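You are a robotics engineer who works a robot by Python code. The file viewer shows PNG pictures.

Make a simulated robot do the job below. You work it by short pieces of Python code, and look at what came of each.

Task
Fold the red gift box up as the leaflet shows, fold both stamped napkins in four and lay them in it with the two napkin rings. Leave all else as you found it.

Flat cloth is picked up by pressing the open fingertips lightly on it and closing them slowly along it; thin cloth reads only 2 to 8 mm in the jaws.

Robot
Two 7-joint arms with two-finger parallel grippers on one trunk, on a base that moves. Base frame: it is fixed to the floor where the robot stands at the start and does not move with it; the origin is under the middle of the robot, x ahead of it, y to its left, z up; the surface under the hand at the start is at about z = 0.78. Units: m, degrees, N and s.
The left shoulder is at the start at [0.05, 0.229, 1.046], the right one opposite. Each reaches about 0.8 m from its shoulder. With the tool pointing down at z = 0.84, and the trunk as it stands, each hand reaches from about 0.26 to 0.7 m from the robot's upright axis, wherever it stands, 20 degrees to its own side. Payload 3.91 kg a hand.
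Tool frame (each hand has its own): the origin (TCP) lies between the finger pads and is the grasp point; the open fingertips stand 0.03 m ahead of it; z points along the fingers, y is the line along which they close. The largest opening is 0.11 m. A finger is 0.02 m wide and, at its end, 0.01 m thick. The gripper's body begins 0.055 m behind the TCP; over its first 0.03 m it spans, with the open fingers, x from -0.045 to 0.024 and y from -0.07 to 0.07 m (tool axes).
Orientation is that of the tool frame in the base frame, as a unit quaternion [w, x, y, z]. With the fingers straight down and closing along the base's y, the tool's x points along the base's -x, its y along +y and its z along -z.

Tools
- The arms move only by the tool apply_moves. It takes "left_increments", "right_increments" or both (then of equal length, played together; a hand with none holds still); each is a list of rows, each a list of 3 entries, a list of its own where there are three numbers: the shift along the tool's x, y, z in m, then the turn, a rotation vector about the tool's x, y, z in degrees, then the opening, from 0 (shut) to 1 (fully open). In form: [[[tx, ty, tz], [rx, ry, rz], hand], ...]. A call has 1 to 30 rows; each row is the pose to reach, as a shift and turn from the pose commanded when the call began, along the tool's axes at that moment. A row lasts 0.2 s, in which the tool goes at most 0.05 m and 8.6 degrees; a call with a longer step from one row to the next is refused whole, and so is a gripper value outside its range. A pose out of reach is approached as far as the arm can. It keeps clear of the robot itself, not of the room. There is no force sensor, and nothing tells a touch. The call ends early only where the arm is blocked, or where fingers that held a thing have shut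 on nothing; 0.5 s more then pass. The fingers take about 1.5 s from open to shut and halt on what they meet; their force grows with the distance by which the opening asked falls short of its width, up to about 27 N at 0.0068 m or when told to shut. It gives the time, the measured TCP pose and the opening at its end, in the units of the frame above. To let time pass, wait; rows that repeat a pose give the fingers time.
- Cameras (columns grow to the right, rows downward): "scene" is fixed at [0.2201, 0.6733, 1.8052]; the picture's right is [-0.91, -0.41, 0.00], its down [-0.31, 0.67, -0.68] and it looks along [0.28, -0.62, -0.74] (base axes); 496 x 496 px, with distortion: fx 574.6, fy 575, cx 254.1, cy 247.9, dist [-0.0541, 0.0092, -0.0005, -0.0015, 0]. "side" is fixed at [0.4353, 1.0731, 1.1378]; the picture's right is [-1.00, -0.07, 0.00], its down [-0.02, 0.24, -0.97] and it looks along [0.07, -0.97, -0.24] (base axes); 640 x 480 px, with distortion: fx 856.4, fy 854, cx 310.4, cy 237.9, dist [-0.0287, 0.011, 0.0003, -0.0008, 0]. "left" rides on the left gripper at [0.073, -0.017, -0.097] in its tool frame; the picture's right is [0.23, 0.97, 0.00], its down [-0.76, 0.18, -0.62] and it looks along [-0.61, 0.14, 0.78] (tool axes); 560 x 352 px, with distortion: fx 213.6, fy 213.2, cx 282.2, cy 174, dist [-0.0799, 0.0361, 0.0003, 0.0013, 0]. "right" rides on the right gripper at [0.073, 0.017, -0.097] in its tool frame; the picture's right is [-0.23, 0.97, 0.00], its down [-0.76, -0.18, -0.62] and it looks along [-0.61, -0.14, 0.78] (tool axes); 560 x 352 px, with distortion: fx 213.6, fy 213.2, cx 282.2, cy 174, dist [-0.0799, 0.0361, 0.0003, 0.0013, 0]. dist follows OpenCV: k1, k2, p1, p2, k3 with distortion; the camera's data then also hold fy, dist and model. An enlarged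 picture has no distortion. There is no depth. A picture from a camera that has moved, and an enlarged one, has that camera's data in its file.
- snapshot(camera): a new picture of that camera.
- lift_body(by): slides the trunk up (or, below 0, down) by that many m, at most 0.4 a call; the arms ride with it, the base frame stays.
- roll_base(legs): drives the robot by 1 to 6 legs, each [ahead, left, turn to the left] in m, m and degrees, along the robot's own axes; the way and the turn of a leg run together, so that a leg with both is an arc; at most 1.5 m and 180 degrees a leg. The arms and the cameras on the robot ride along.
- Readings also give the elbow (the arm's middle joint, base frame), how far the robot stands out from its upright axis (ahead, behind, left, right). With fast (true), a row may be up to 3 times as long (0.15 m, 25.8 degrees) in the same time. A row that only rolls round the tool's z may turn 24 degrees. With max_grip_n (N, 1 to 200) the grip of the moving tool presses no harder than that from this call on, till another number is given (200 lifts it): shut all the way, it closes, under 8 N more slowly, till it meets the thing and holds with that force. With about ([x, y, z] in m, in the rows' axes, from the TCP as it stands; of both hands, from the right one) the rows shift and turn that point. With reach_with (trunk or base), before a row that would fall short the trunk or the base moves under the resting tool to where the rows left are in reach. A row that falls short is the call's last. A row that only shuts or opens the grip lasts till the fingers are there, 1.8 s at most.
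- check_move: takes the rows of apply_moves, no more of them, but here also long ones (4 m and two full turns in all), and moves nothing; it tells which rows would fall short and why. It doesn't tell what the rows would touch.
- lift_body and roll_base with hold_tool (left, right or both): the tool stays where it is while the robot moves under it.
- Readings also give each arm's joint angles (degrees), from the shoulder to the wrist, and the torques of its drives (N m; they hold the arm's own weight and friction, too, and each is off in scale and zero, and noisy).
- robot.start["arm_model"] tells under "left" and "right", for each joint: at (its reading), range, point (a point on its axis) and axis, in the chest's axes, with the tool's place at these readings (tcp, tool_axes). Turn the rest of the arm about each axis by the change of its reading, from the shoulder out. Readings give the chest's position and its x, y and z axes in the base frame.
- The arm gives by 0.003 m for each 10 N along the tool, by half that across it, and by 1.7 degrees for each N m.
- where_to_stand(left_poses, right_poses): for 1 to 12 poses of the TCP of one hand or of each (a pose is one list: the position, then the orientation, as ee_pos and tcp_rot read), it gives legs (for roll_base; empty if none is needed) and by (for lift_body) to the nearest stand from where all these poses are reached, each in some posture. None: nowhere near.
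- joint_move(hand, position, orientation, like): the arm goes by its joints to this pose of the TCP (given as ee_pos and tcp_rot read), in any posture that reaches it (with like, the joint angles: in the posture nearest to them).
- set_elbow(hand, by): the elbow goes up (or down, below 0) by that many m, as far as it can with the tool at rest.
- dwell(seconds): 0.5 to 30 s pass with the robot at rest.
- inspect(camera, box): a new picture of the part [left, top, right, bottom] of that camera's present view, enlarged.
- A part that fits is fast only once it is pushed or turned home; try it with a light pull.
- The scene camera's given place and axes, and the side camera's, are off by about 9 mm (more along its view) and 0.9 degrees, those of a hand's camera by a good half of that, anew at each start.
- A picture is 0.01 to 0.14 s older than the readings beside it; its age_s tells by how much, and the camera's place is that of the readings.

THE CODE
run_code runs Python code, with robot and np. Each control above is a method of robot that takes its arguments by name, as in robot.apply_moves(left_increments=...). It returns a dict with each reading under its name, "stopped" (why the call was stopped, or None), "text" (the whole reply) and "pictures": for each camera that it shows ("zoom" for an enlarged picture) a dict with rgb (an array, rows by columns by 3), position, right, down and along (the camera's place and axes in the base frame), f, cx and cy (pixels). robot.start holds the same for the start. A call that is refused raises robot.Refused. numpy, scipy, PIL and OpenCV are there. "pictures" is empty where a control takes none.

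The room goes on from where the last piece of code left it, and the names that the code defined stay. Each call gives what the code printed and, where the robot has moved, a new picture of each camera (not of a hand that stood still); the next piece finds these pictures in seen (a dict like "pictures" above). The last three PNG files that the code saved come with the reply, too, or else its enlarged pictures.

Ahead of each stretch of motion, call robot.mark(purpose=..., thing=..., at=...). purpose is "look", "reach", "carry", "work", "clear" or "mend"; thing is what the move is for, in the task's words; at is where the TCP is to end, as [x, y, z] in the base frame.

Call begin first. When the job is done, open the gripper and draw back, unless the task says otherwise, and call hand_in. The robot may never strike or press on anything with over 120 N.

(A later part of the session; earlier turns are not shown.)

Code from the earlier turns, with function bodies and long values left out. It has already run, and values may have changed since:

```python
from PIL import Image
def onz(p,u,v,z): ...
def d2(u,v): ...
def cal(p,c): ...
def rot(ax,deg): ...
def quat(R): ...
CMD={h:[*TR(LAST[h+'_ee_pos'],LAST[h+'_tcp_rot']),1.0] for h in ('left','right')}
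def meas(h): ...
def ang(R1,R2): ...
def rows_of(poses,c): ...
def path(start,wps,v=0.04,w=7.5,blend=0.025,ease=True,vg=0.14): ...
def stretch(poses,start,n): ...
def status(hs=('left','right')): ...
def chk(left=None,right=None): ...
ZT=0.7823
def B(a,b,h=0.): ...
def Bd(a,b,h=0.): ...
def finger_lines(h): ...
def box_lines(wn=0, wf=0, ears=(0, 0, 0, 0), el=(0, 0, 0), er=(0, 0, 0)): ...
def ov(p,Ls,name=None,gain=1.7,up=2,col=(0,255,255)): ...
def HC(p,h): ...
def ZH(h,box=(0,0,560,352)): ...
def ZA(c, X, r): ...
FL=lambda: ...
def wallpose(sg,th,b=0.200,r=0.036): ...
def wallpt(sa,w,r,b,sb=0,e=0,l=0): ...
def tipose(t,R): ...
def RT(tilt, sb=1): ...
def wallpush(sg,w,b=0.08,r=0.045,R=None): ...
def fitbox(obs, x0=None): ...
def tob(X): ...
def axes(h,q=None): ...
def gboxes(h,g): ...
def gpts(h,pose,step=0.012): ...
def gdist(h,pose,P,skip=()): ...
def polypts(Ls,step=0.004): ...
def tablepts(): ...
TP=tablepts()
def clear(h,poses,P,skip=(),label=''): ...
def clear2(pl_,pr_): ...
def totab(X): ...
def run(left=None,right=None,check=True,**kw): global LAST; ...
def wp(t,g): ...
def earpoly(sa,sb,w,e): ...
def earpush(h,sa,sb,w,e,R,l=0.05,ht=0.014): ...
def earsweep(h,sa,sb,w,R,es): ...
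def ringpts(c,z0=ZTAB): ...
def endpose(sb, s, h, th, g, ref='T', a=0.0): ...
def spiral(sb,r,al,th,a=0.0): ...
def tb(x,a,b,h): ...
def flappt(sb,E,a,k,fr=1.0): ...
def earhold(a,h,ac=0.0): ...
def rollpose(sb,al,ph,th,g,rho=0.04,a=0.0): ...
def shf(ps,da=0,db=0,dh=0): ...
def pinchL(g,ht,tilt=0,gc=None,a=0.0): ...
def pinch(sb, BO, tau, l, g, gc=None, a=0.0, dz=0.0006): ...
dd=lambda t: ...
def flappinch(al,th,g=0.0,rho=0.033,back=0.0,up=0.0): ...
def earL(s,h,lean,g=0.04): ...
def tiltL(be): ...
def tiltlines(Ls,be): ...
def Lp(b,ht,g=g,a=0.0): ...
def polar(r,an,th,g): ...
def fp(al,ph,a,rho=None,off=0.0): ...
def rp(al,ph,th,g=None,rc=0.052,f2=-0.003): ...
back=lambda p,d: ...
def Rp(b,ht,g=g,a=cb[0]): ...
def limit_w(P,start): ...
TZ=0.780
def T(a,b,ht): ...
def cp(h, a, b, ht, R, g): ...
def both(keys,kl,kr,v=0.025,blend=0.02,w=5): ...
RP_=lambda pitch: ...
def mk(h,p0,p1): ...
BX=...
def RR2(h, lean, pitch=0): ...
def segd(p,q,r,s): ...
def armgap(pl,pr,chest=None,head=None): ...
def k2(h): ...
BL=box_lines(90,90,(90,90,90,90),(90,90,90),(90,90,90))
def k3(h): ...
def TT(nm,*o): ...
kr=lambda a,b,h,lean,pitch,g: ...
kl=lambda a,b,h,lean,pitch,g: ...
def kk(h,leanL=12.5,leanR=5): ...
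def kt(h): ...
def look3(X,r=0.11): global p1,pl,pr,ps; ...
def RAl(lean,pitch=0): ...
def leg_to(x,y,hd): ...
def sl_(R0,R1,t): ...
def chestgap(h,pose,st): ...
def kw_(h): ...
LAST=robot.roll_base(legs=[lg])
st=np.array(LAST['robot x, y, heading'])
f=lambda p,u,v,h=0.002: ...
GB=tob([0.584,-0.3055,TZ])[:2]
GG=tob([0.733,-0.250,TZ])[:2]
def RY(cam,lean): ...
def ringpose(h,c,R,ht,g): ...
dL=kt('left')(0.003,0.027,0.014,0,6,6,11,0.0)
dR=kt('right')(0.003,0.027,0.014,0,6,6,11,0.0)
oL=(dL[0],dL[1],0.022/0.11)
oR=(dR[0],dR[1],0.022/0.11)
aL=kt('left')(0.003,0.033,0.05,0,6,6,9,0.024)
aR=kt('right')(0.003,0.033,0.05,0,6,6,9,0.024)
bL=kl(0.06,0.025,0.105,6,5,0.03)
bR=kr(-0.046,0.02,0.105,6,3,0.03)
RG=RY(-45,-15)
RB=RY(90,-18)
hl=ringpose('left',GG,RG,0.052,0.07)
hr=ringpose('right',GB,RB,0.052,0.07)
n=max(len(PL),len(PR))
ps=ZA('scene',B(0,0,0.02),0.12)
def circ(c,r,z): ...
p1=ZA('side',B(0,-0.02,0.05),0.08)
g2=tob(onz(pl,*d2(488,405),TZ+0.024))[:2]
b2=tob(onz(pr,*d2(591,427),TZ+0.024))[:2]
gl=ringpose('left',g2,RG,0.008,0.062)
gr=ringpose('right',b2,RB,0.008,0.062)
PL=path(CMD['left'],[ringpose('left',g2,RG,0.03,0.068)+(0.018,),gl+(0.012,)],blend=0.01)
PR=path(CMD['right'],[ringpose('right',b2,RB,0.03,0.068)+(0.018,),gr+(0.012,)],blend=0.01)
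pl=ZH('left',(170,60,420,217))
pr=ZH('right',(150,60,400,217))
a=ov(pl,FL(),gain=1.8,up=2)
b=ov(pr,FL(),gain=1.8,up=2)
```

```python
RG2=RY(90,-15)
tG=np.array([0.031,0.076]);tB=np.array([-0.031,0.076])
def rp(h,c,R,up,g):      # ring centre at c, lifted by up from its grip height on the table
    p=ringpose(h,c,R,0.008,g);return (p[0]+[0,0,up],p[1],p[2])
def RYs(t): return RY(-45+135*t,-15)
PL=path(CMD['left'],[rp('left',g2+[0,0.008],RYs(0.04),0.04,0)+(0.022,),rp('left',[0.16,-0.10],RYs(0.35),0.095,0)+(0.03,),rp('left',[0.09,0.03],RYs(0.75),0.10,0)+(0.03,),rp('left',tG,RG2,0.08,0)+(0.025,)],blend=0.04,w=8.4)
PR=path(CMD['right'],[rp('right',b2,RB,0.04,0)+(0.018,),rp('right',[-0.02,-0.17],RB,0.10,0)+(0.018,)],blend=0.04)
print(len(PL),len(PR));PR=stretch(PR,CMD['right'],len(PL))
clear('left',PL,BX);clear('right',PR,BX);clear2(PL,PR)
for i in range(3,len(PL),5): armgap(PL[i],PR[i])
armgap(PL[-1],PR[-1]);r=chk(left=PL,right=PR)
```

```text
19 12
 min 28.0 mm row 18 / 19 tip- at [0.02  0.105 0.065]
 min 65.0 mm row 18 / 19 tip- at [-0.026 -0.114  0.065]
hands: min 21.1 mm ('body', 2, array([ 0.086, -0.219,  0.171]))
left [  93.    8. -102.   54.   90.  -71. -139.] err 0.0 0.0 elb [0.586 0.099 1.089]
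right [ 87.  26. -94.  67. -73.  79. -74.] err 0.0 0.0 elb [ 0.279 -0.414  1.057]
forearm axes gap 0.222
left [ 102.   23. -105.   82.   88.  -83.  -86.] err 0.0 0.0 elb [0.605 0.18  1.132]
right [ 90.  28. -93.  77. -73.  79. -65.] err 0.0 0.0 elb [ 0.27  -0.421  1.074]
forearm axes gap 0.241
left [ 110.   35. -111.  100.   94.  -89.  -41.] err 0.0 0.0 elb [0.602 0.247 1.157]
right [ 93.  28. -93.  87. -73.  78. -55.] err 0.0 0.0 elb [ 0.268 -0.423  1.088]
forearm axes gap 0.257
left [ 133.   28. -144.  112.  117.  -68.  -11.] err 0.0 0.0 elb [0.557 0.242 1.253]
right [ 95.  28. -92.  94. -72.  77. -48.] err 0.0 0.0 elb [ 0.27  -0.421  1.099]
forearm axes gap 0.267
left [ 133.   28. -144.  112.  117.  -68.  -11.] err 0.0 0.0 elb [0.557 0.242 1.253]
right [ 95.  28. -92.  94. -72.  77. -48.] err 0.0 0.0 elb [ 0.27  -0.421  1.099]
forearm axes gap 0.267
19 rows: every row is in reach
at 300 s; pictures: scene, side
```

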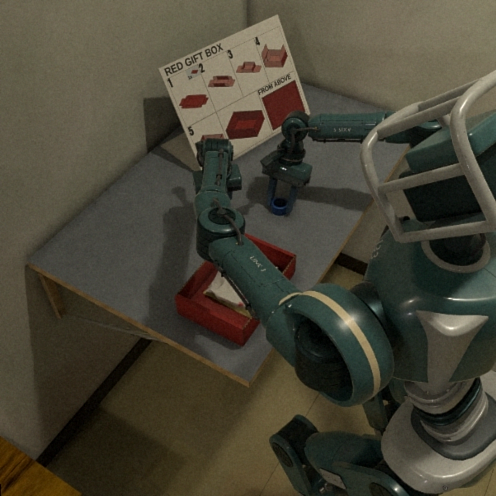

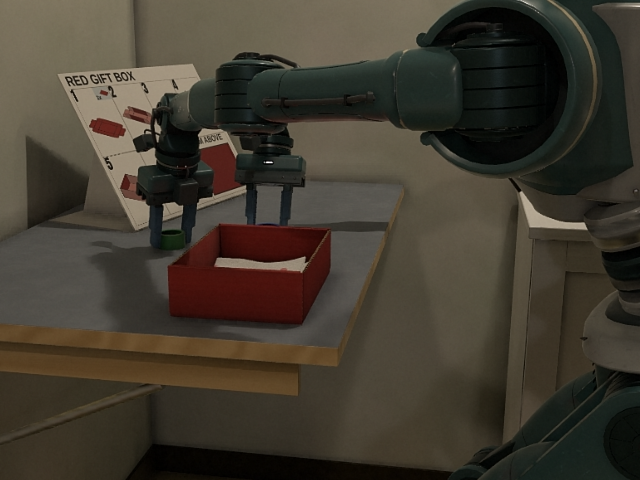

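```python
robot.mark(purpose='carry',thing='green napkin ring',at=[float(x) for x in rp('left',tG,RG2,0.003,0)[0]])
run(left=PL,right=PR)
status()
pl=ZH('left')
ov(pl,BL+[circ(tG,0.022,ZT),circ(tB,0.022,ZT)],'s2.png',gain=1.8,up=2)
ps=ZA('scene',B(0,0.03,0.04),0.12); ov(ps,FL()+BL, 's3.png',gain=1.5,up=2)
p1=ZA('side',B(0.01,0.076,0.08),0.07);ov(p1,FL()+BL,'s1.png',gain=1.8,up=2)
```

```text
left pos [0.6066 0.0481 0.8968] err mm [ 0.7  0.3 -0.8] ang 0.3 gap 0.0432 q [109.2, 43.6, -112.2, 111.9, 99.0, -92.1, -2.8] tq [16.21, -1.35, 6.74, -1.05, 0.11, -0.42, 0.03] elb [0.5989, 0.292, 1.1451]
right pos [ 0.5272 -0.1962  0.9193] err mm [0.2 0.3 0.6] ang 0.3 gap 0.0436 q [95.9, 27.4, -93.1, 93.9, -71.8, 76.7, -47.7] tq [13.74, 0.84, 6.02, 0.58, 0.29, -0.15, 0.08] elb [0.2691, -0.421, 1.1019]
t 304.3 chest [0.1488, 0.0505, 1.0742] base [0.1491, 0.0495, -28.8]
at 304 s; pictures: scene, right, left, side, s2.png, s3.png, s1.png
```

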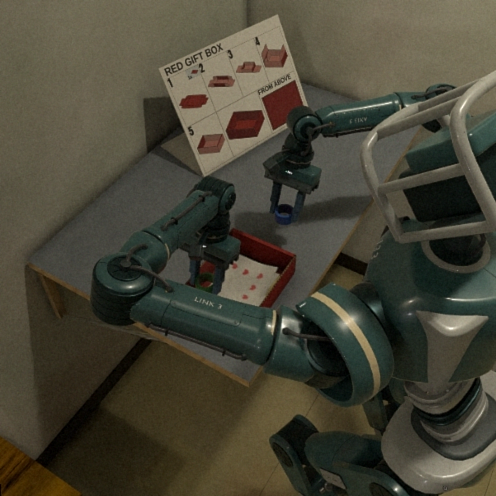

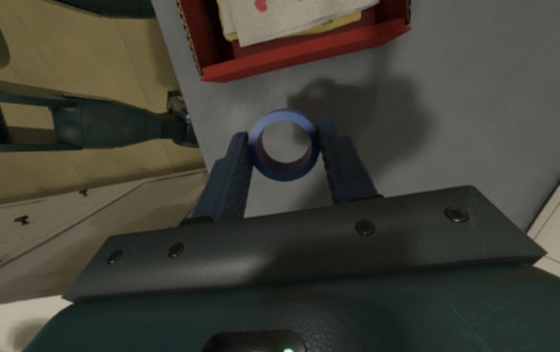

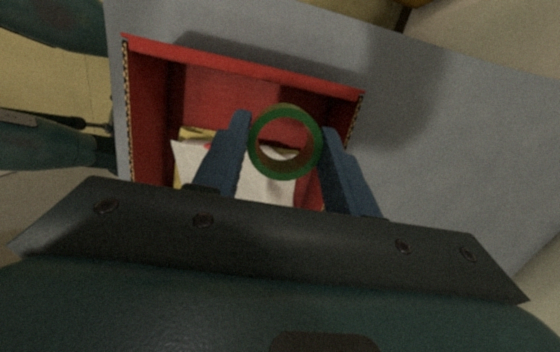

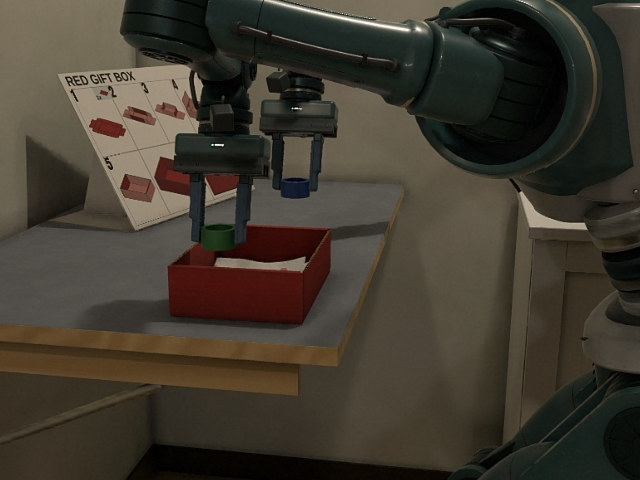

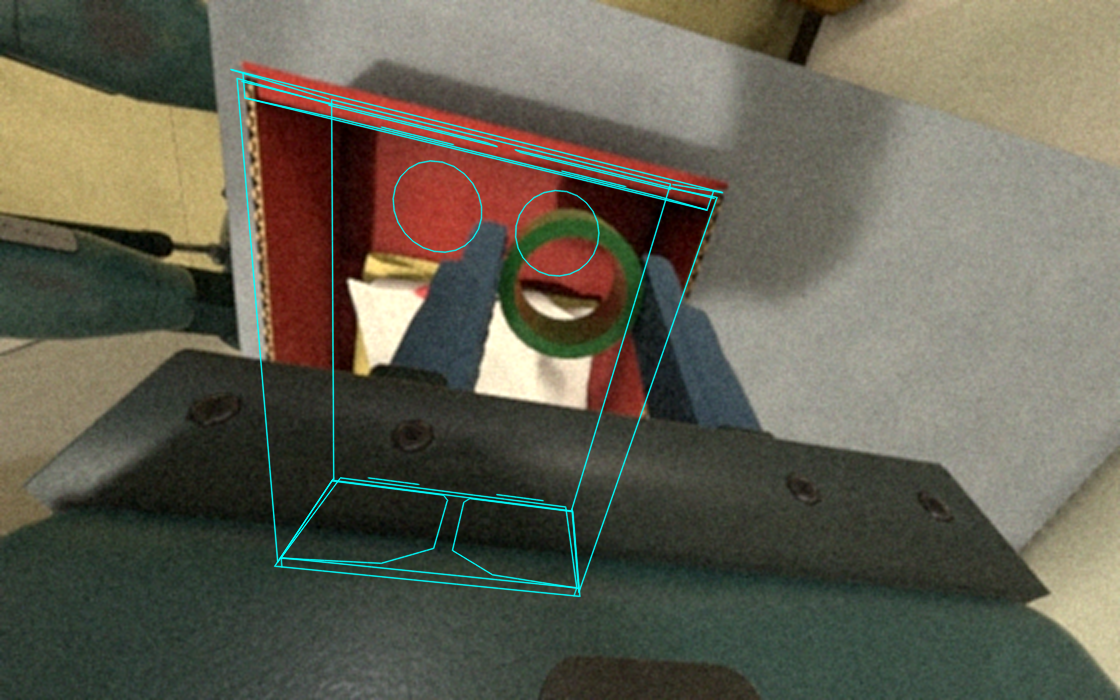

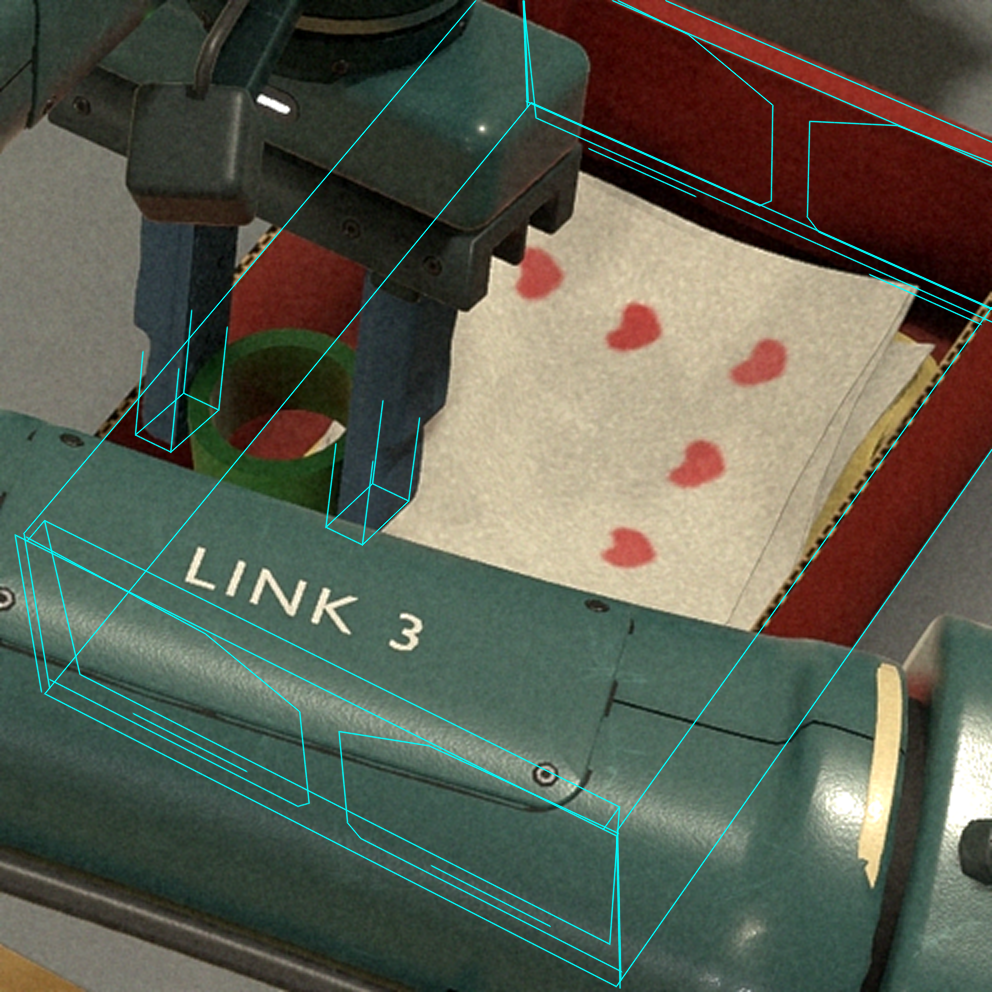

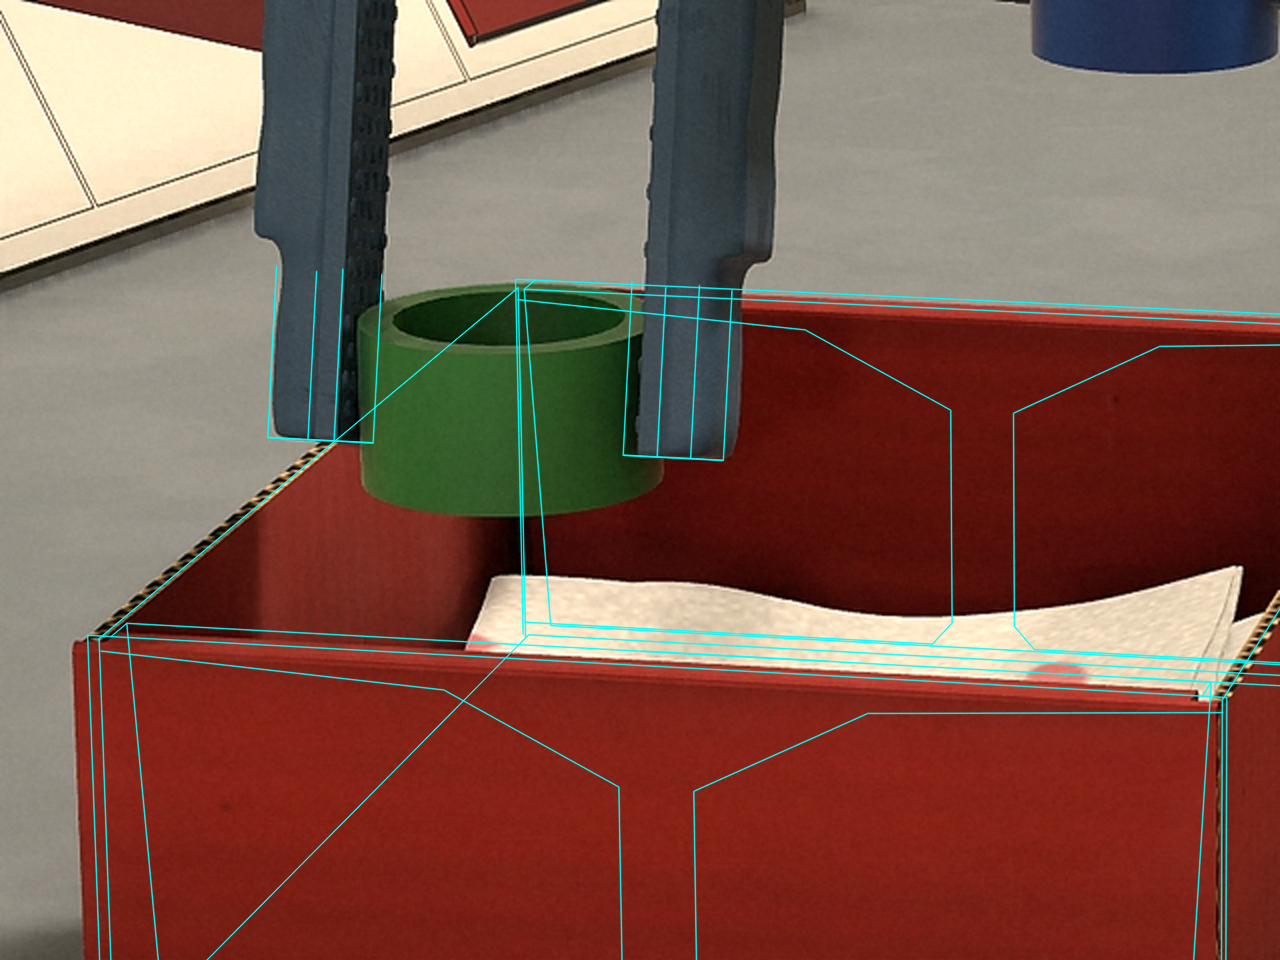

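```python
tG2=tG+[0.003,0.003]
gl=rp('left',tG2,RG2,0.0028,0)
PL=path(CMD['left'],[rp('left',tG2,RG2,0.02,0)+(0.022,),gl+(0.009,)],blend=0.01)
oL=rp('left',tG2,RG2,0.0028,0.0495)
endL=cp('left',0.06,0.27,0.14,RY(90,0),0.07)
QL=path(oL,[rp('left',tG2-[0,0.003],RG2,0.05,0.0495)+(0.022,),rp('left',tG2+[0.002,0.0],RG2,0.095,0.054)+(0.03,),endL+(0.04,)],blend=0.02)
hr=rp('right',tB,RB,0.08,0)
QR=path(CMD['right'],[hr+(0.035,)])
QR=[CMD['right']]*3+QR;print(len(QL),len(QR))
clear('left',PL+[oL]+QL,BX);clear('right',QR,BX);clear2(QL,QR);armgap(QL[-1],QR[-1]);print(min(chestgap('right',p,st) for p in QR))
n0=len(PL)+1
r=chk(left=PL+[oL]+QL,right=[CMD['right']]*n0+QR)
robot.mark(purpose='carry',thing='green napkin ring',at=[float(x) for x in gl[0]])
run(left=PL);status(('left',))
pl=ZH('left',(150,50,420,220));ov(pl,[],'s2.png',gain=2,up=2)
```

```text
11 12
 min 3.7 mm row 7 / 19 car+ at [0.083 0.056 0.064]
 min 32.2 mm row 11 / 12 tip- at [-0.037  0.105  0.065]
hands: min 72.4 mm ('wrist', 4, array([ 0.003, -0.069,  0.248]))
left [ 117.   87. -105.  115.   96. -100.  -39.] err 0.0 0.0 elb [0.482 0.481 1.086]
right [ 96.  -8. -95.  83. -77.  69. -23.] err 0.0 0.0 elb [ 0.378 -0.264  1.102]
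forearm axes gap 0.286
0.12001652310198159
20 rows: every row is in reach
left pos [0.6094 0.0507 0.8201] err mm [ 0.2  0.3 -0.3] ang 0.3 gap 0.0432 q [101.2, 42.1, -117.4, 110.1, 90.8, -83.8, -1.6] tq [16.58, -1.15, 6.71, -0.42, -0.07, -0.24, 0.05] elb [0.6071, 0.2808, 1.1129]
t 306.0 chest [0.1488, 0.0504, 1.0744] base [0.1491, 0.0495, -28.8]
at 306 s; pictures: scene, left, side, s2.png
```

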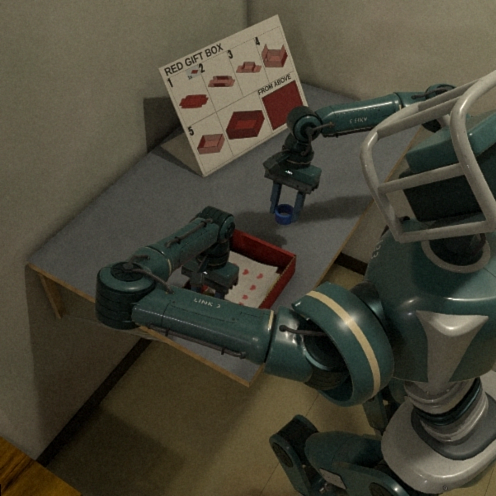

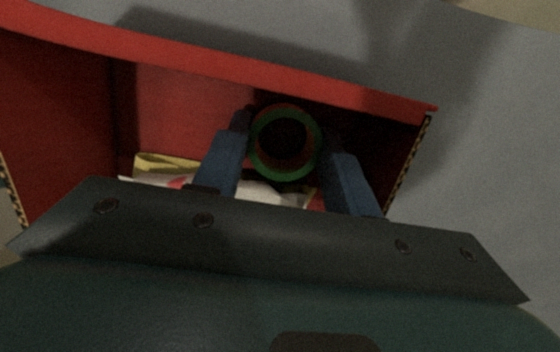

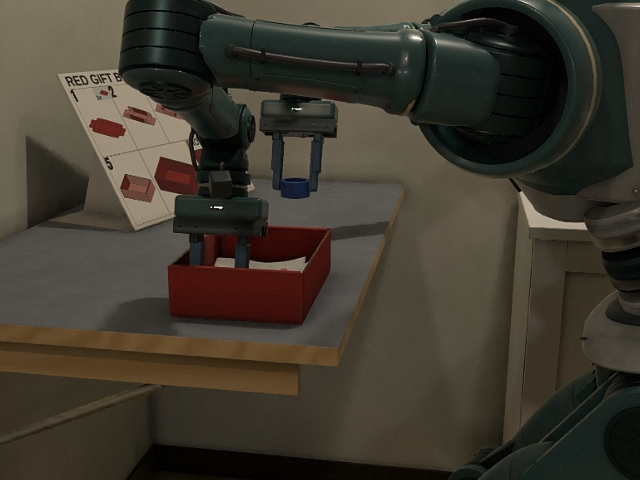

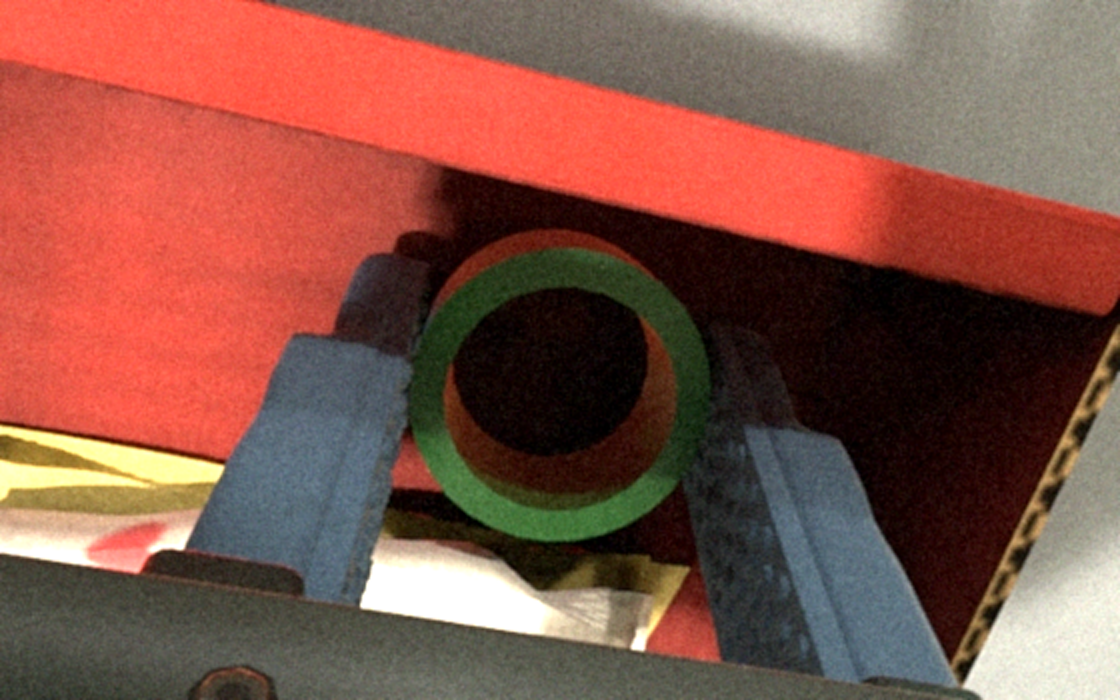

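```python
robot.mark(purpose='clear',thing='green napkin ring',at=[float(x) for x in endL[0]])
run(left=[oL],max_grip_n=200)
print(LAST['left_finger_gap'],LAST['right_finger_gap'])
robot.mark(purpose='carry',thing='blue napkin ring',at=[float(x) for x in rp('right',tB,RB,0.003,0)[0]])
run(left=QL,right=QR)
status()
pr=ZH('right')
ov(pr,BL[:]+[circ(tG,0.022,ZT+0.024),circ(tB,0.022,ZT)],'s2.png',gain=1.8,up=2)
ps=ZA('scene',B(0,0.03,0.04),0.12); ov(ps,[], 's3.png',gain=1.5,up=2)
p1=ZA('side',B(-0.01,0.076,0.08),0.07);ov(p1,FL()+BL,'s1.png',gain=1.8,up=2)
```

```text
0.0493 0.0436
left pos [0.6582 0.2428 0.9498] err mm [ 0.9 -0.1 -0.8] ang 0.3 gap 0.0691 q [118.2, 87.3, -106.3, 115.3, 96.3, -100.0, -39.4] tq [9.18, -4.29, 6.94, -0.26, -0.03, -0.07, 0.14] elb [0.481, 0.481, 1.085]
right pos [0.5444 0.0489 0.8986] err mm [ 0.4 -0.3 -0.1] ang 0.3 gap 0.0436 q [94.8, -8.4, -93.8, 82.7, -77.8, 69.4, -22.9] tq [12.02, 2.35, 6.01, 1.01, 0.12, -0.34, 0.08] elb [0.378, -0.2641, 1.098]
t 309.5 chest [0.149, 0.05, 1.0735] base [0.1491, 0.0495, -28.8]
at 309 s; pictures: scene, right, left, side, s2.png, s3.png, s1.png
```

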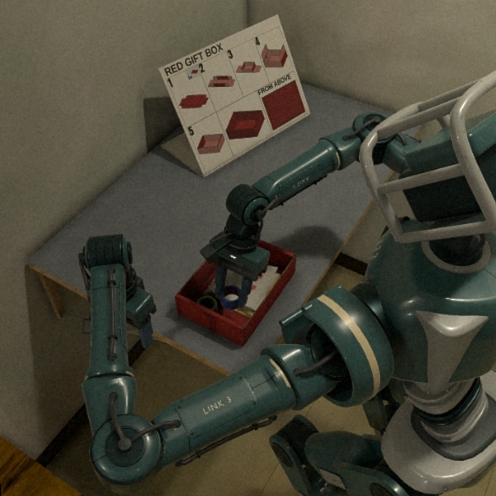

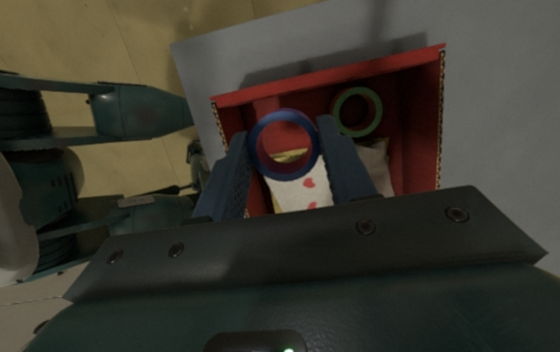

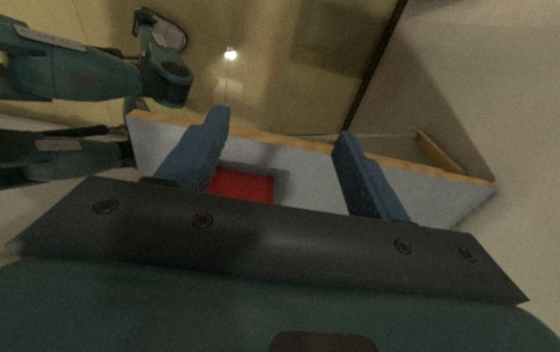

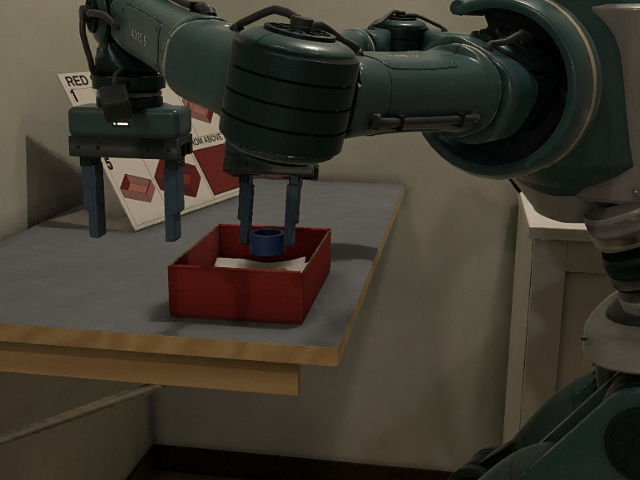

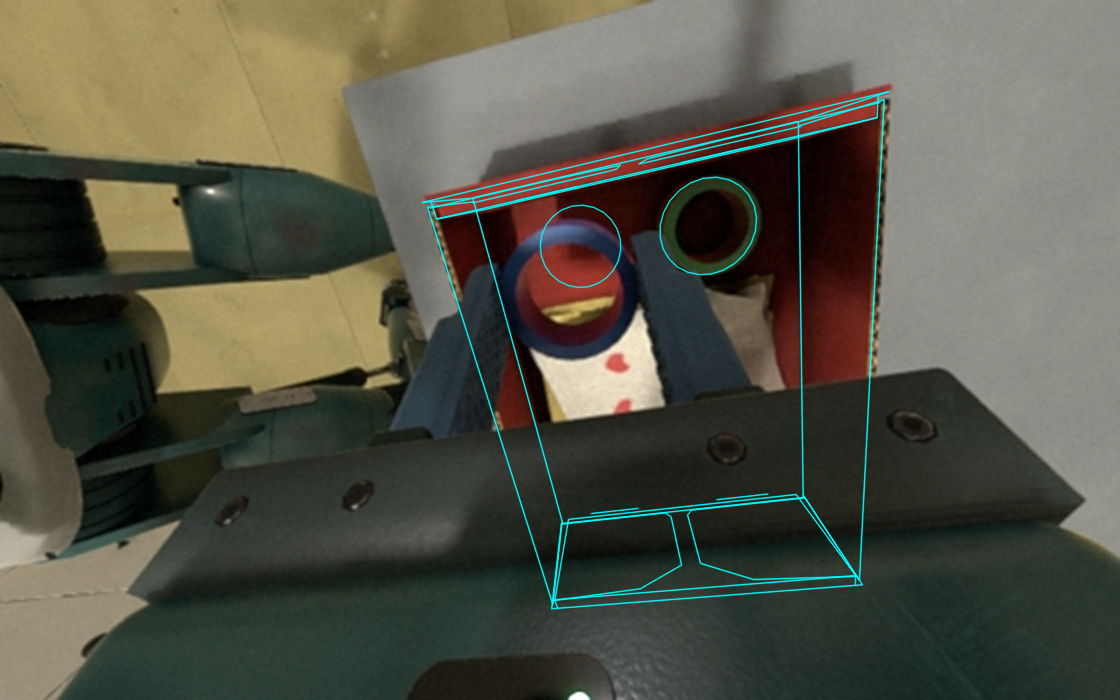

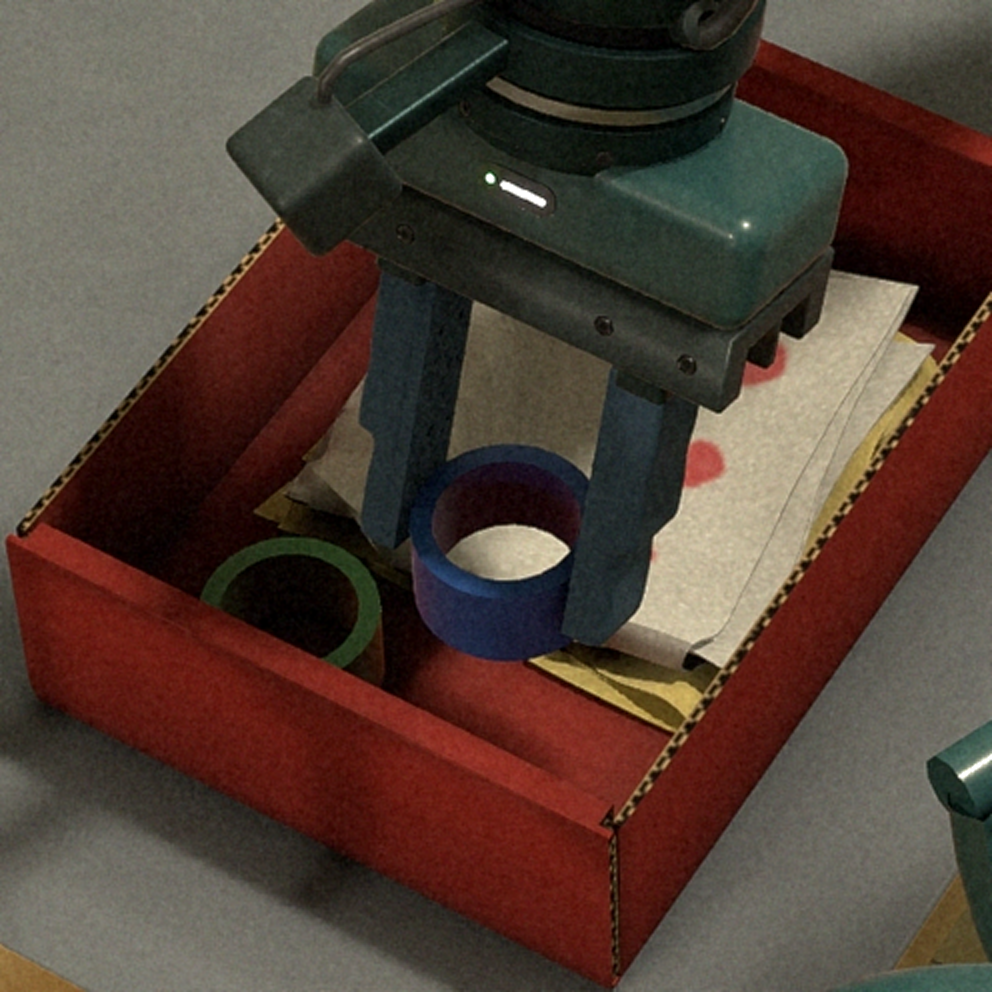

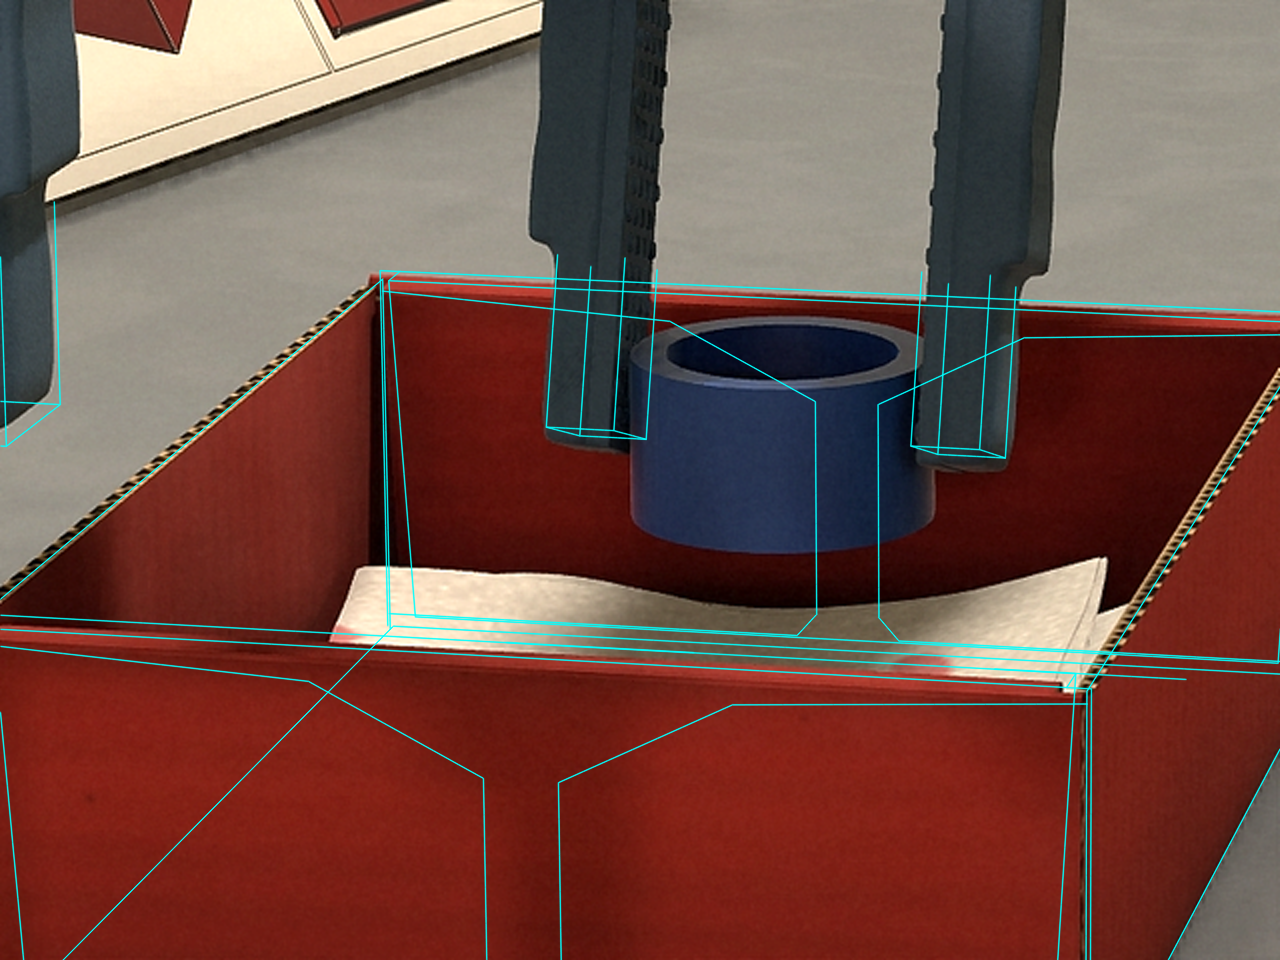

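```python
tB2=np.array([-0.030,0.078])
gr=rp('right',tB2,RB,0.0030,0)
PR=path(CMD['right'],[rp('right',tB2,RB,0.02,0)+(0.022,),gr+(0.009,)],blend=0.01)
oR=rp('right',tB2,RB,0.0030,0.0497)
endR=cp('right',-0.03,-0.22,0.16,RY(90,-8),0.11)
QR=path(oR,[rp('right',tB2-[0,0.003],RB,0.05,0.0497)+(0.022,),rp('right',tB2-[0,0.015],RB,0.10,0.054)+(0.03,),endR+(0.04,)],blend=0.03)
clear('right',PR+[oR]+QR,BX);r=chk(right=PR+[oR]+QR)
robot.mark(purpose='carry',thing='blue napkin ring',at=[float(x) for x in gr[0]])
run(right=PR);status(('right',))
pr=ZH('right',(150,50,420,220));ov(pr,[],'s2.png',gain=2,up=2)
```

```text
min 5.5 mm row 7 / 21 car- at [-0.083  0.044  0.064]
21 rows: every row is in reach
right pos [0.5458 0.0512 0.8225] err mm [0.6 0.2 0.8] ang 0.3 gap 0.0436 q [88.1, -9.9, -101.2, 80.5, -82.7, 62.3, -24.1] tq [11.48, 0.89, 5.49, 1.01, 0.09, -0.25, 0.09] elb [0.381, -0.2567, 1.0611]
t 311.1 chest [0.1488, 0.0501, 1.0743] base [0.1491, 0.0495, -28.8]
at 311 s; pictures: scene, right, side, s2.png
```

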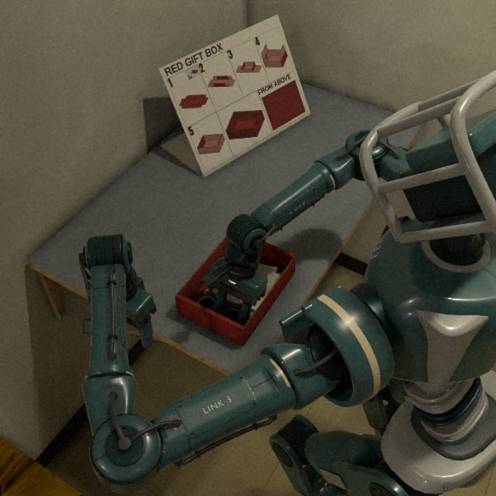

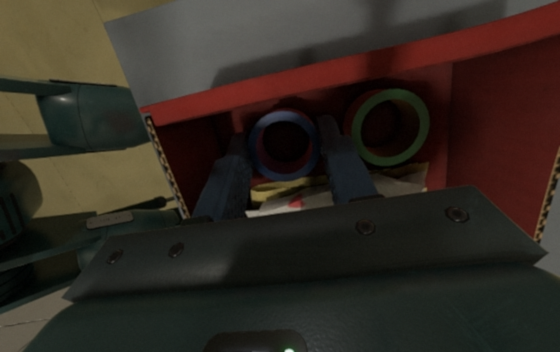

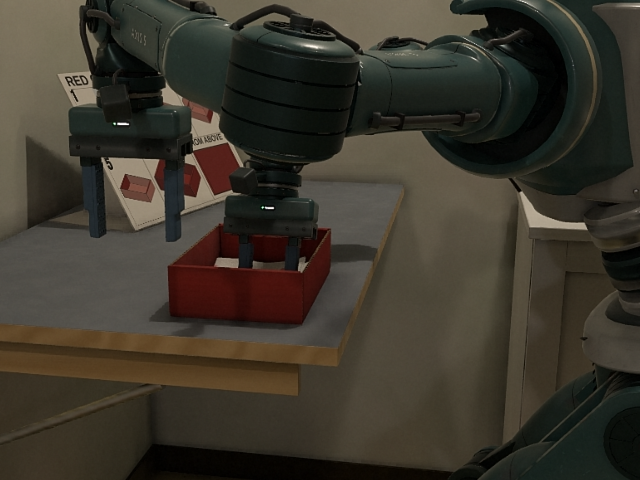

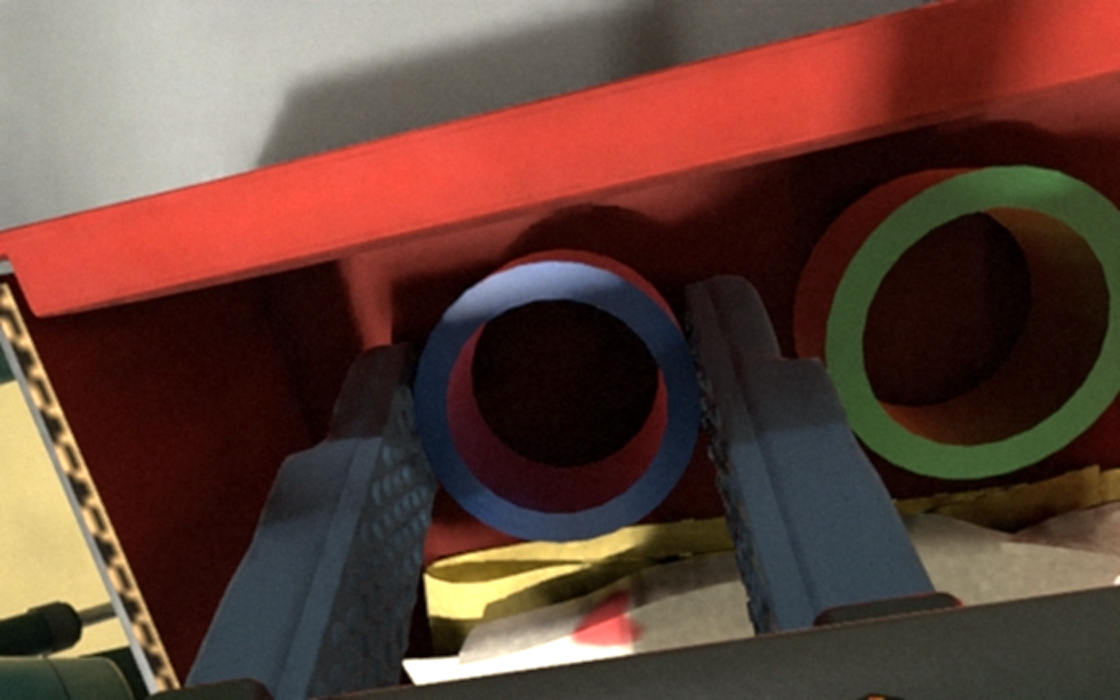

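```python
robot.mark(purpose='clear',thing='blue napkin ring',at=[float(x) for x in endR[0]])
run(right=[oR]+QR,max_grip_n=200)
status()
ps=ZA('scene',B(0,0.0,0.03),0.14); ov(ps,[], 's3.png',gain=1.6,up=2)
p1=ZA('side',B(0,0.03,0.04),0.09);ov(p1,[],'s1.png',gain=1.8,up=2)
p=cal(robot.snapshot(camera='scene')['pictures']['scene'],'scene'); ov(p,[],'s2.png',gain=1.5,up=2)
```

```text
left pos [0.6581 0.2428 0.9497] err mm [ 0.8 -0.1 -0.9] ang 0.3 gap 0.0691 q [118.2, 87.2, -106.3, 115.3, 96.3, -100.0, -39.4] tq [9.12, -4.16, 7.06, -0.38, 0.02, -0.07, 0.08] elb [0.4819, 0.4809, 1.085]
right pos [ 0.5113 -0.2427  0.9725] err mm [-0.4 -0.1  0.6] ang 0.4 gap 0.1102 q [103.4, 30.2, -92.2, 94.2, -72.1, 87.9, -48.0] tq [13.68, 1.19, 5.66, -0.13, 0.09, 0.0, 0.12] elb [0.2522, -0.427, 1.137]
t 314.3 chest [0.149, 0.0503, 1.0734] base [0.1491, 0.0495, -28.8]
at 314 s; pictures: scene, right, side, s3.png, s1.png, s2.png
```

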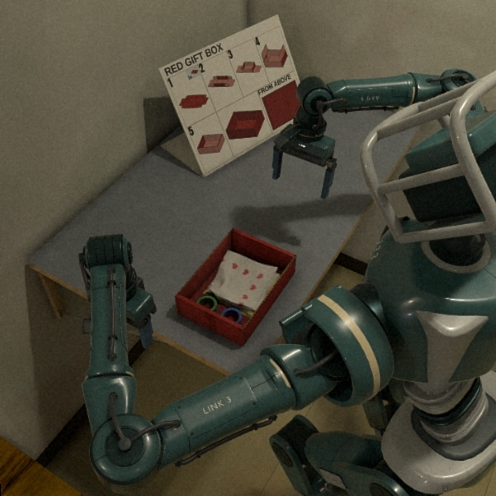

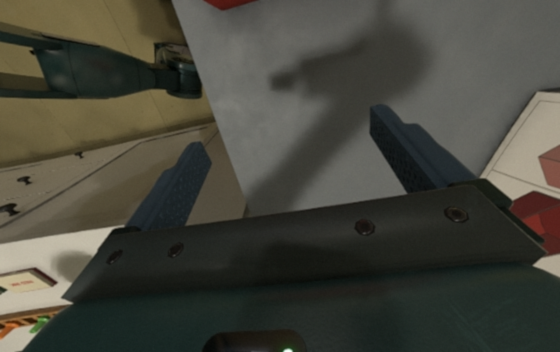

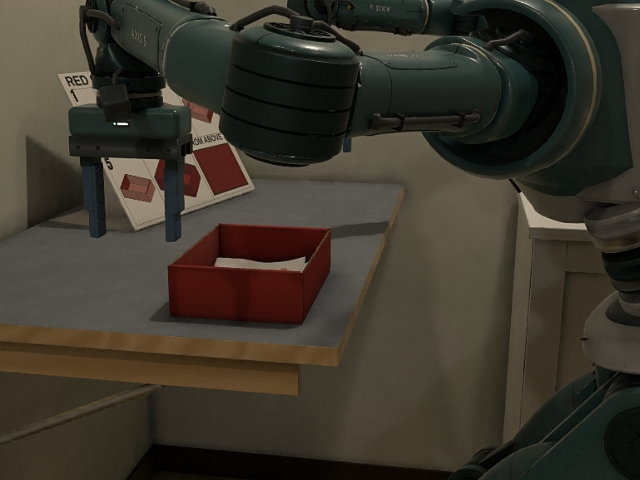

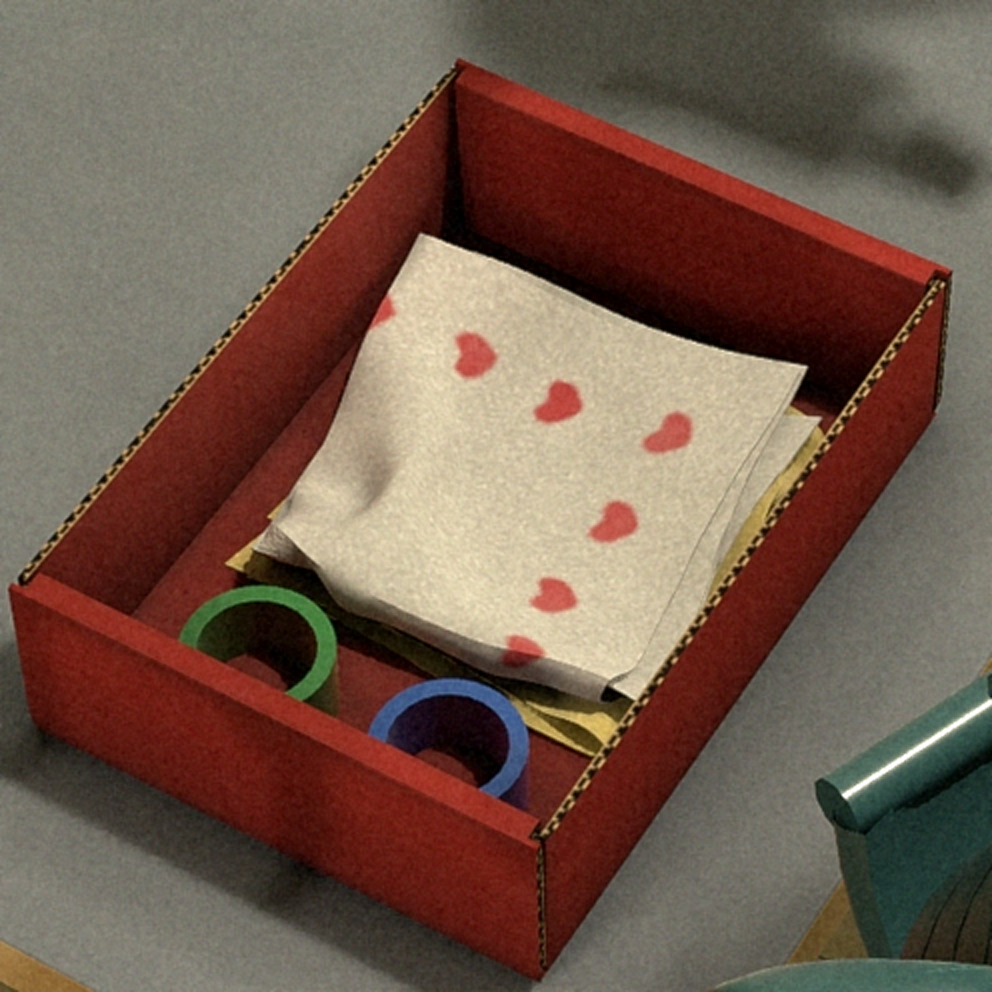

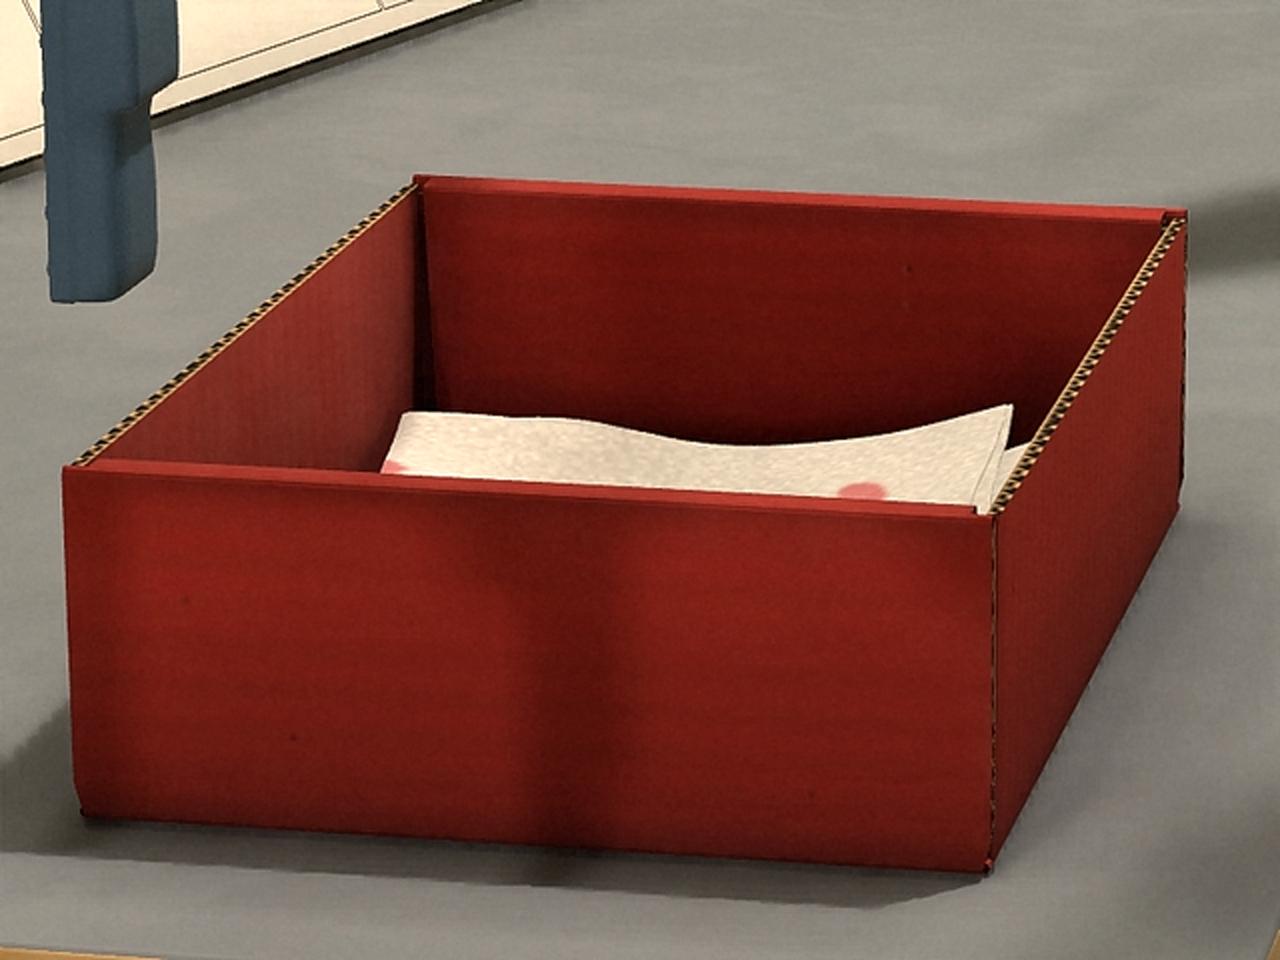

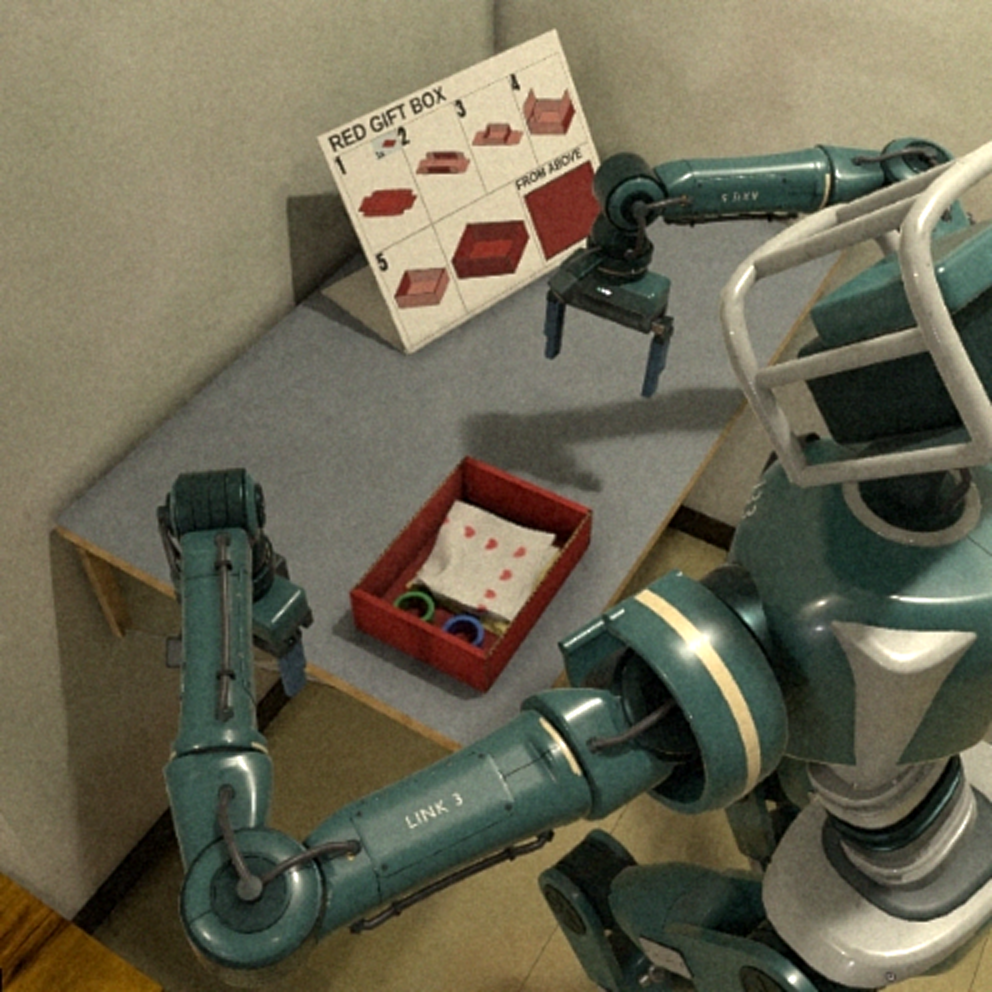

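```python
pA=ZA('scene',B(-0.04,0.035,0.008),0.04); a=ov(pA,[],gain=1.8,up=2)
pB=ZA('scene',B(0.05,0.03,0.008),0.04); b=ov(pB,[],gain=1.8,up=2)
Image.fromarray(np.hstack([a,b])).save('s1.png')
pC=ZA('scene',B(-0.05,-0.07,0.02),0.045); ov(pC,[],'s2.png',gain=1.6,up=2)
TT('white top corner',(ps,807,366),(p1,1012,405));TT('white far corner',(ps,421,234),(p1,406,412))
```

```text
white top corner [-0.0489 -0.091   0.0252] [0.1 0.1]
white far corner [ 0.0784 -0.081   0.0197] [0. 0.]
at 314 s; pictures: s1.png, s2.png
```

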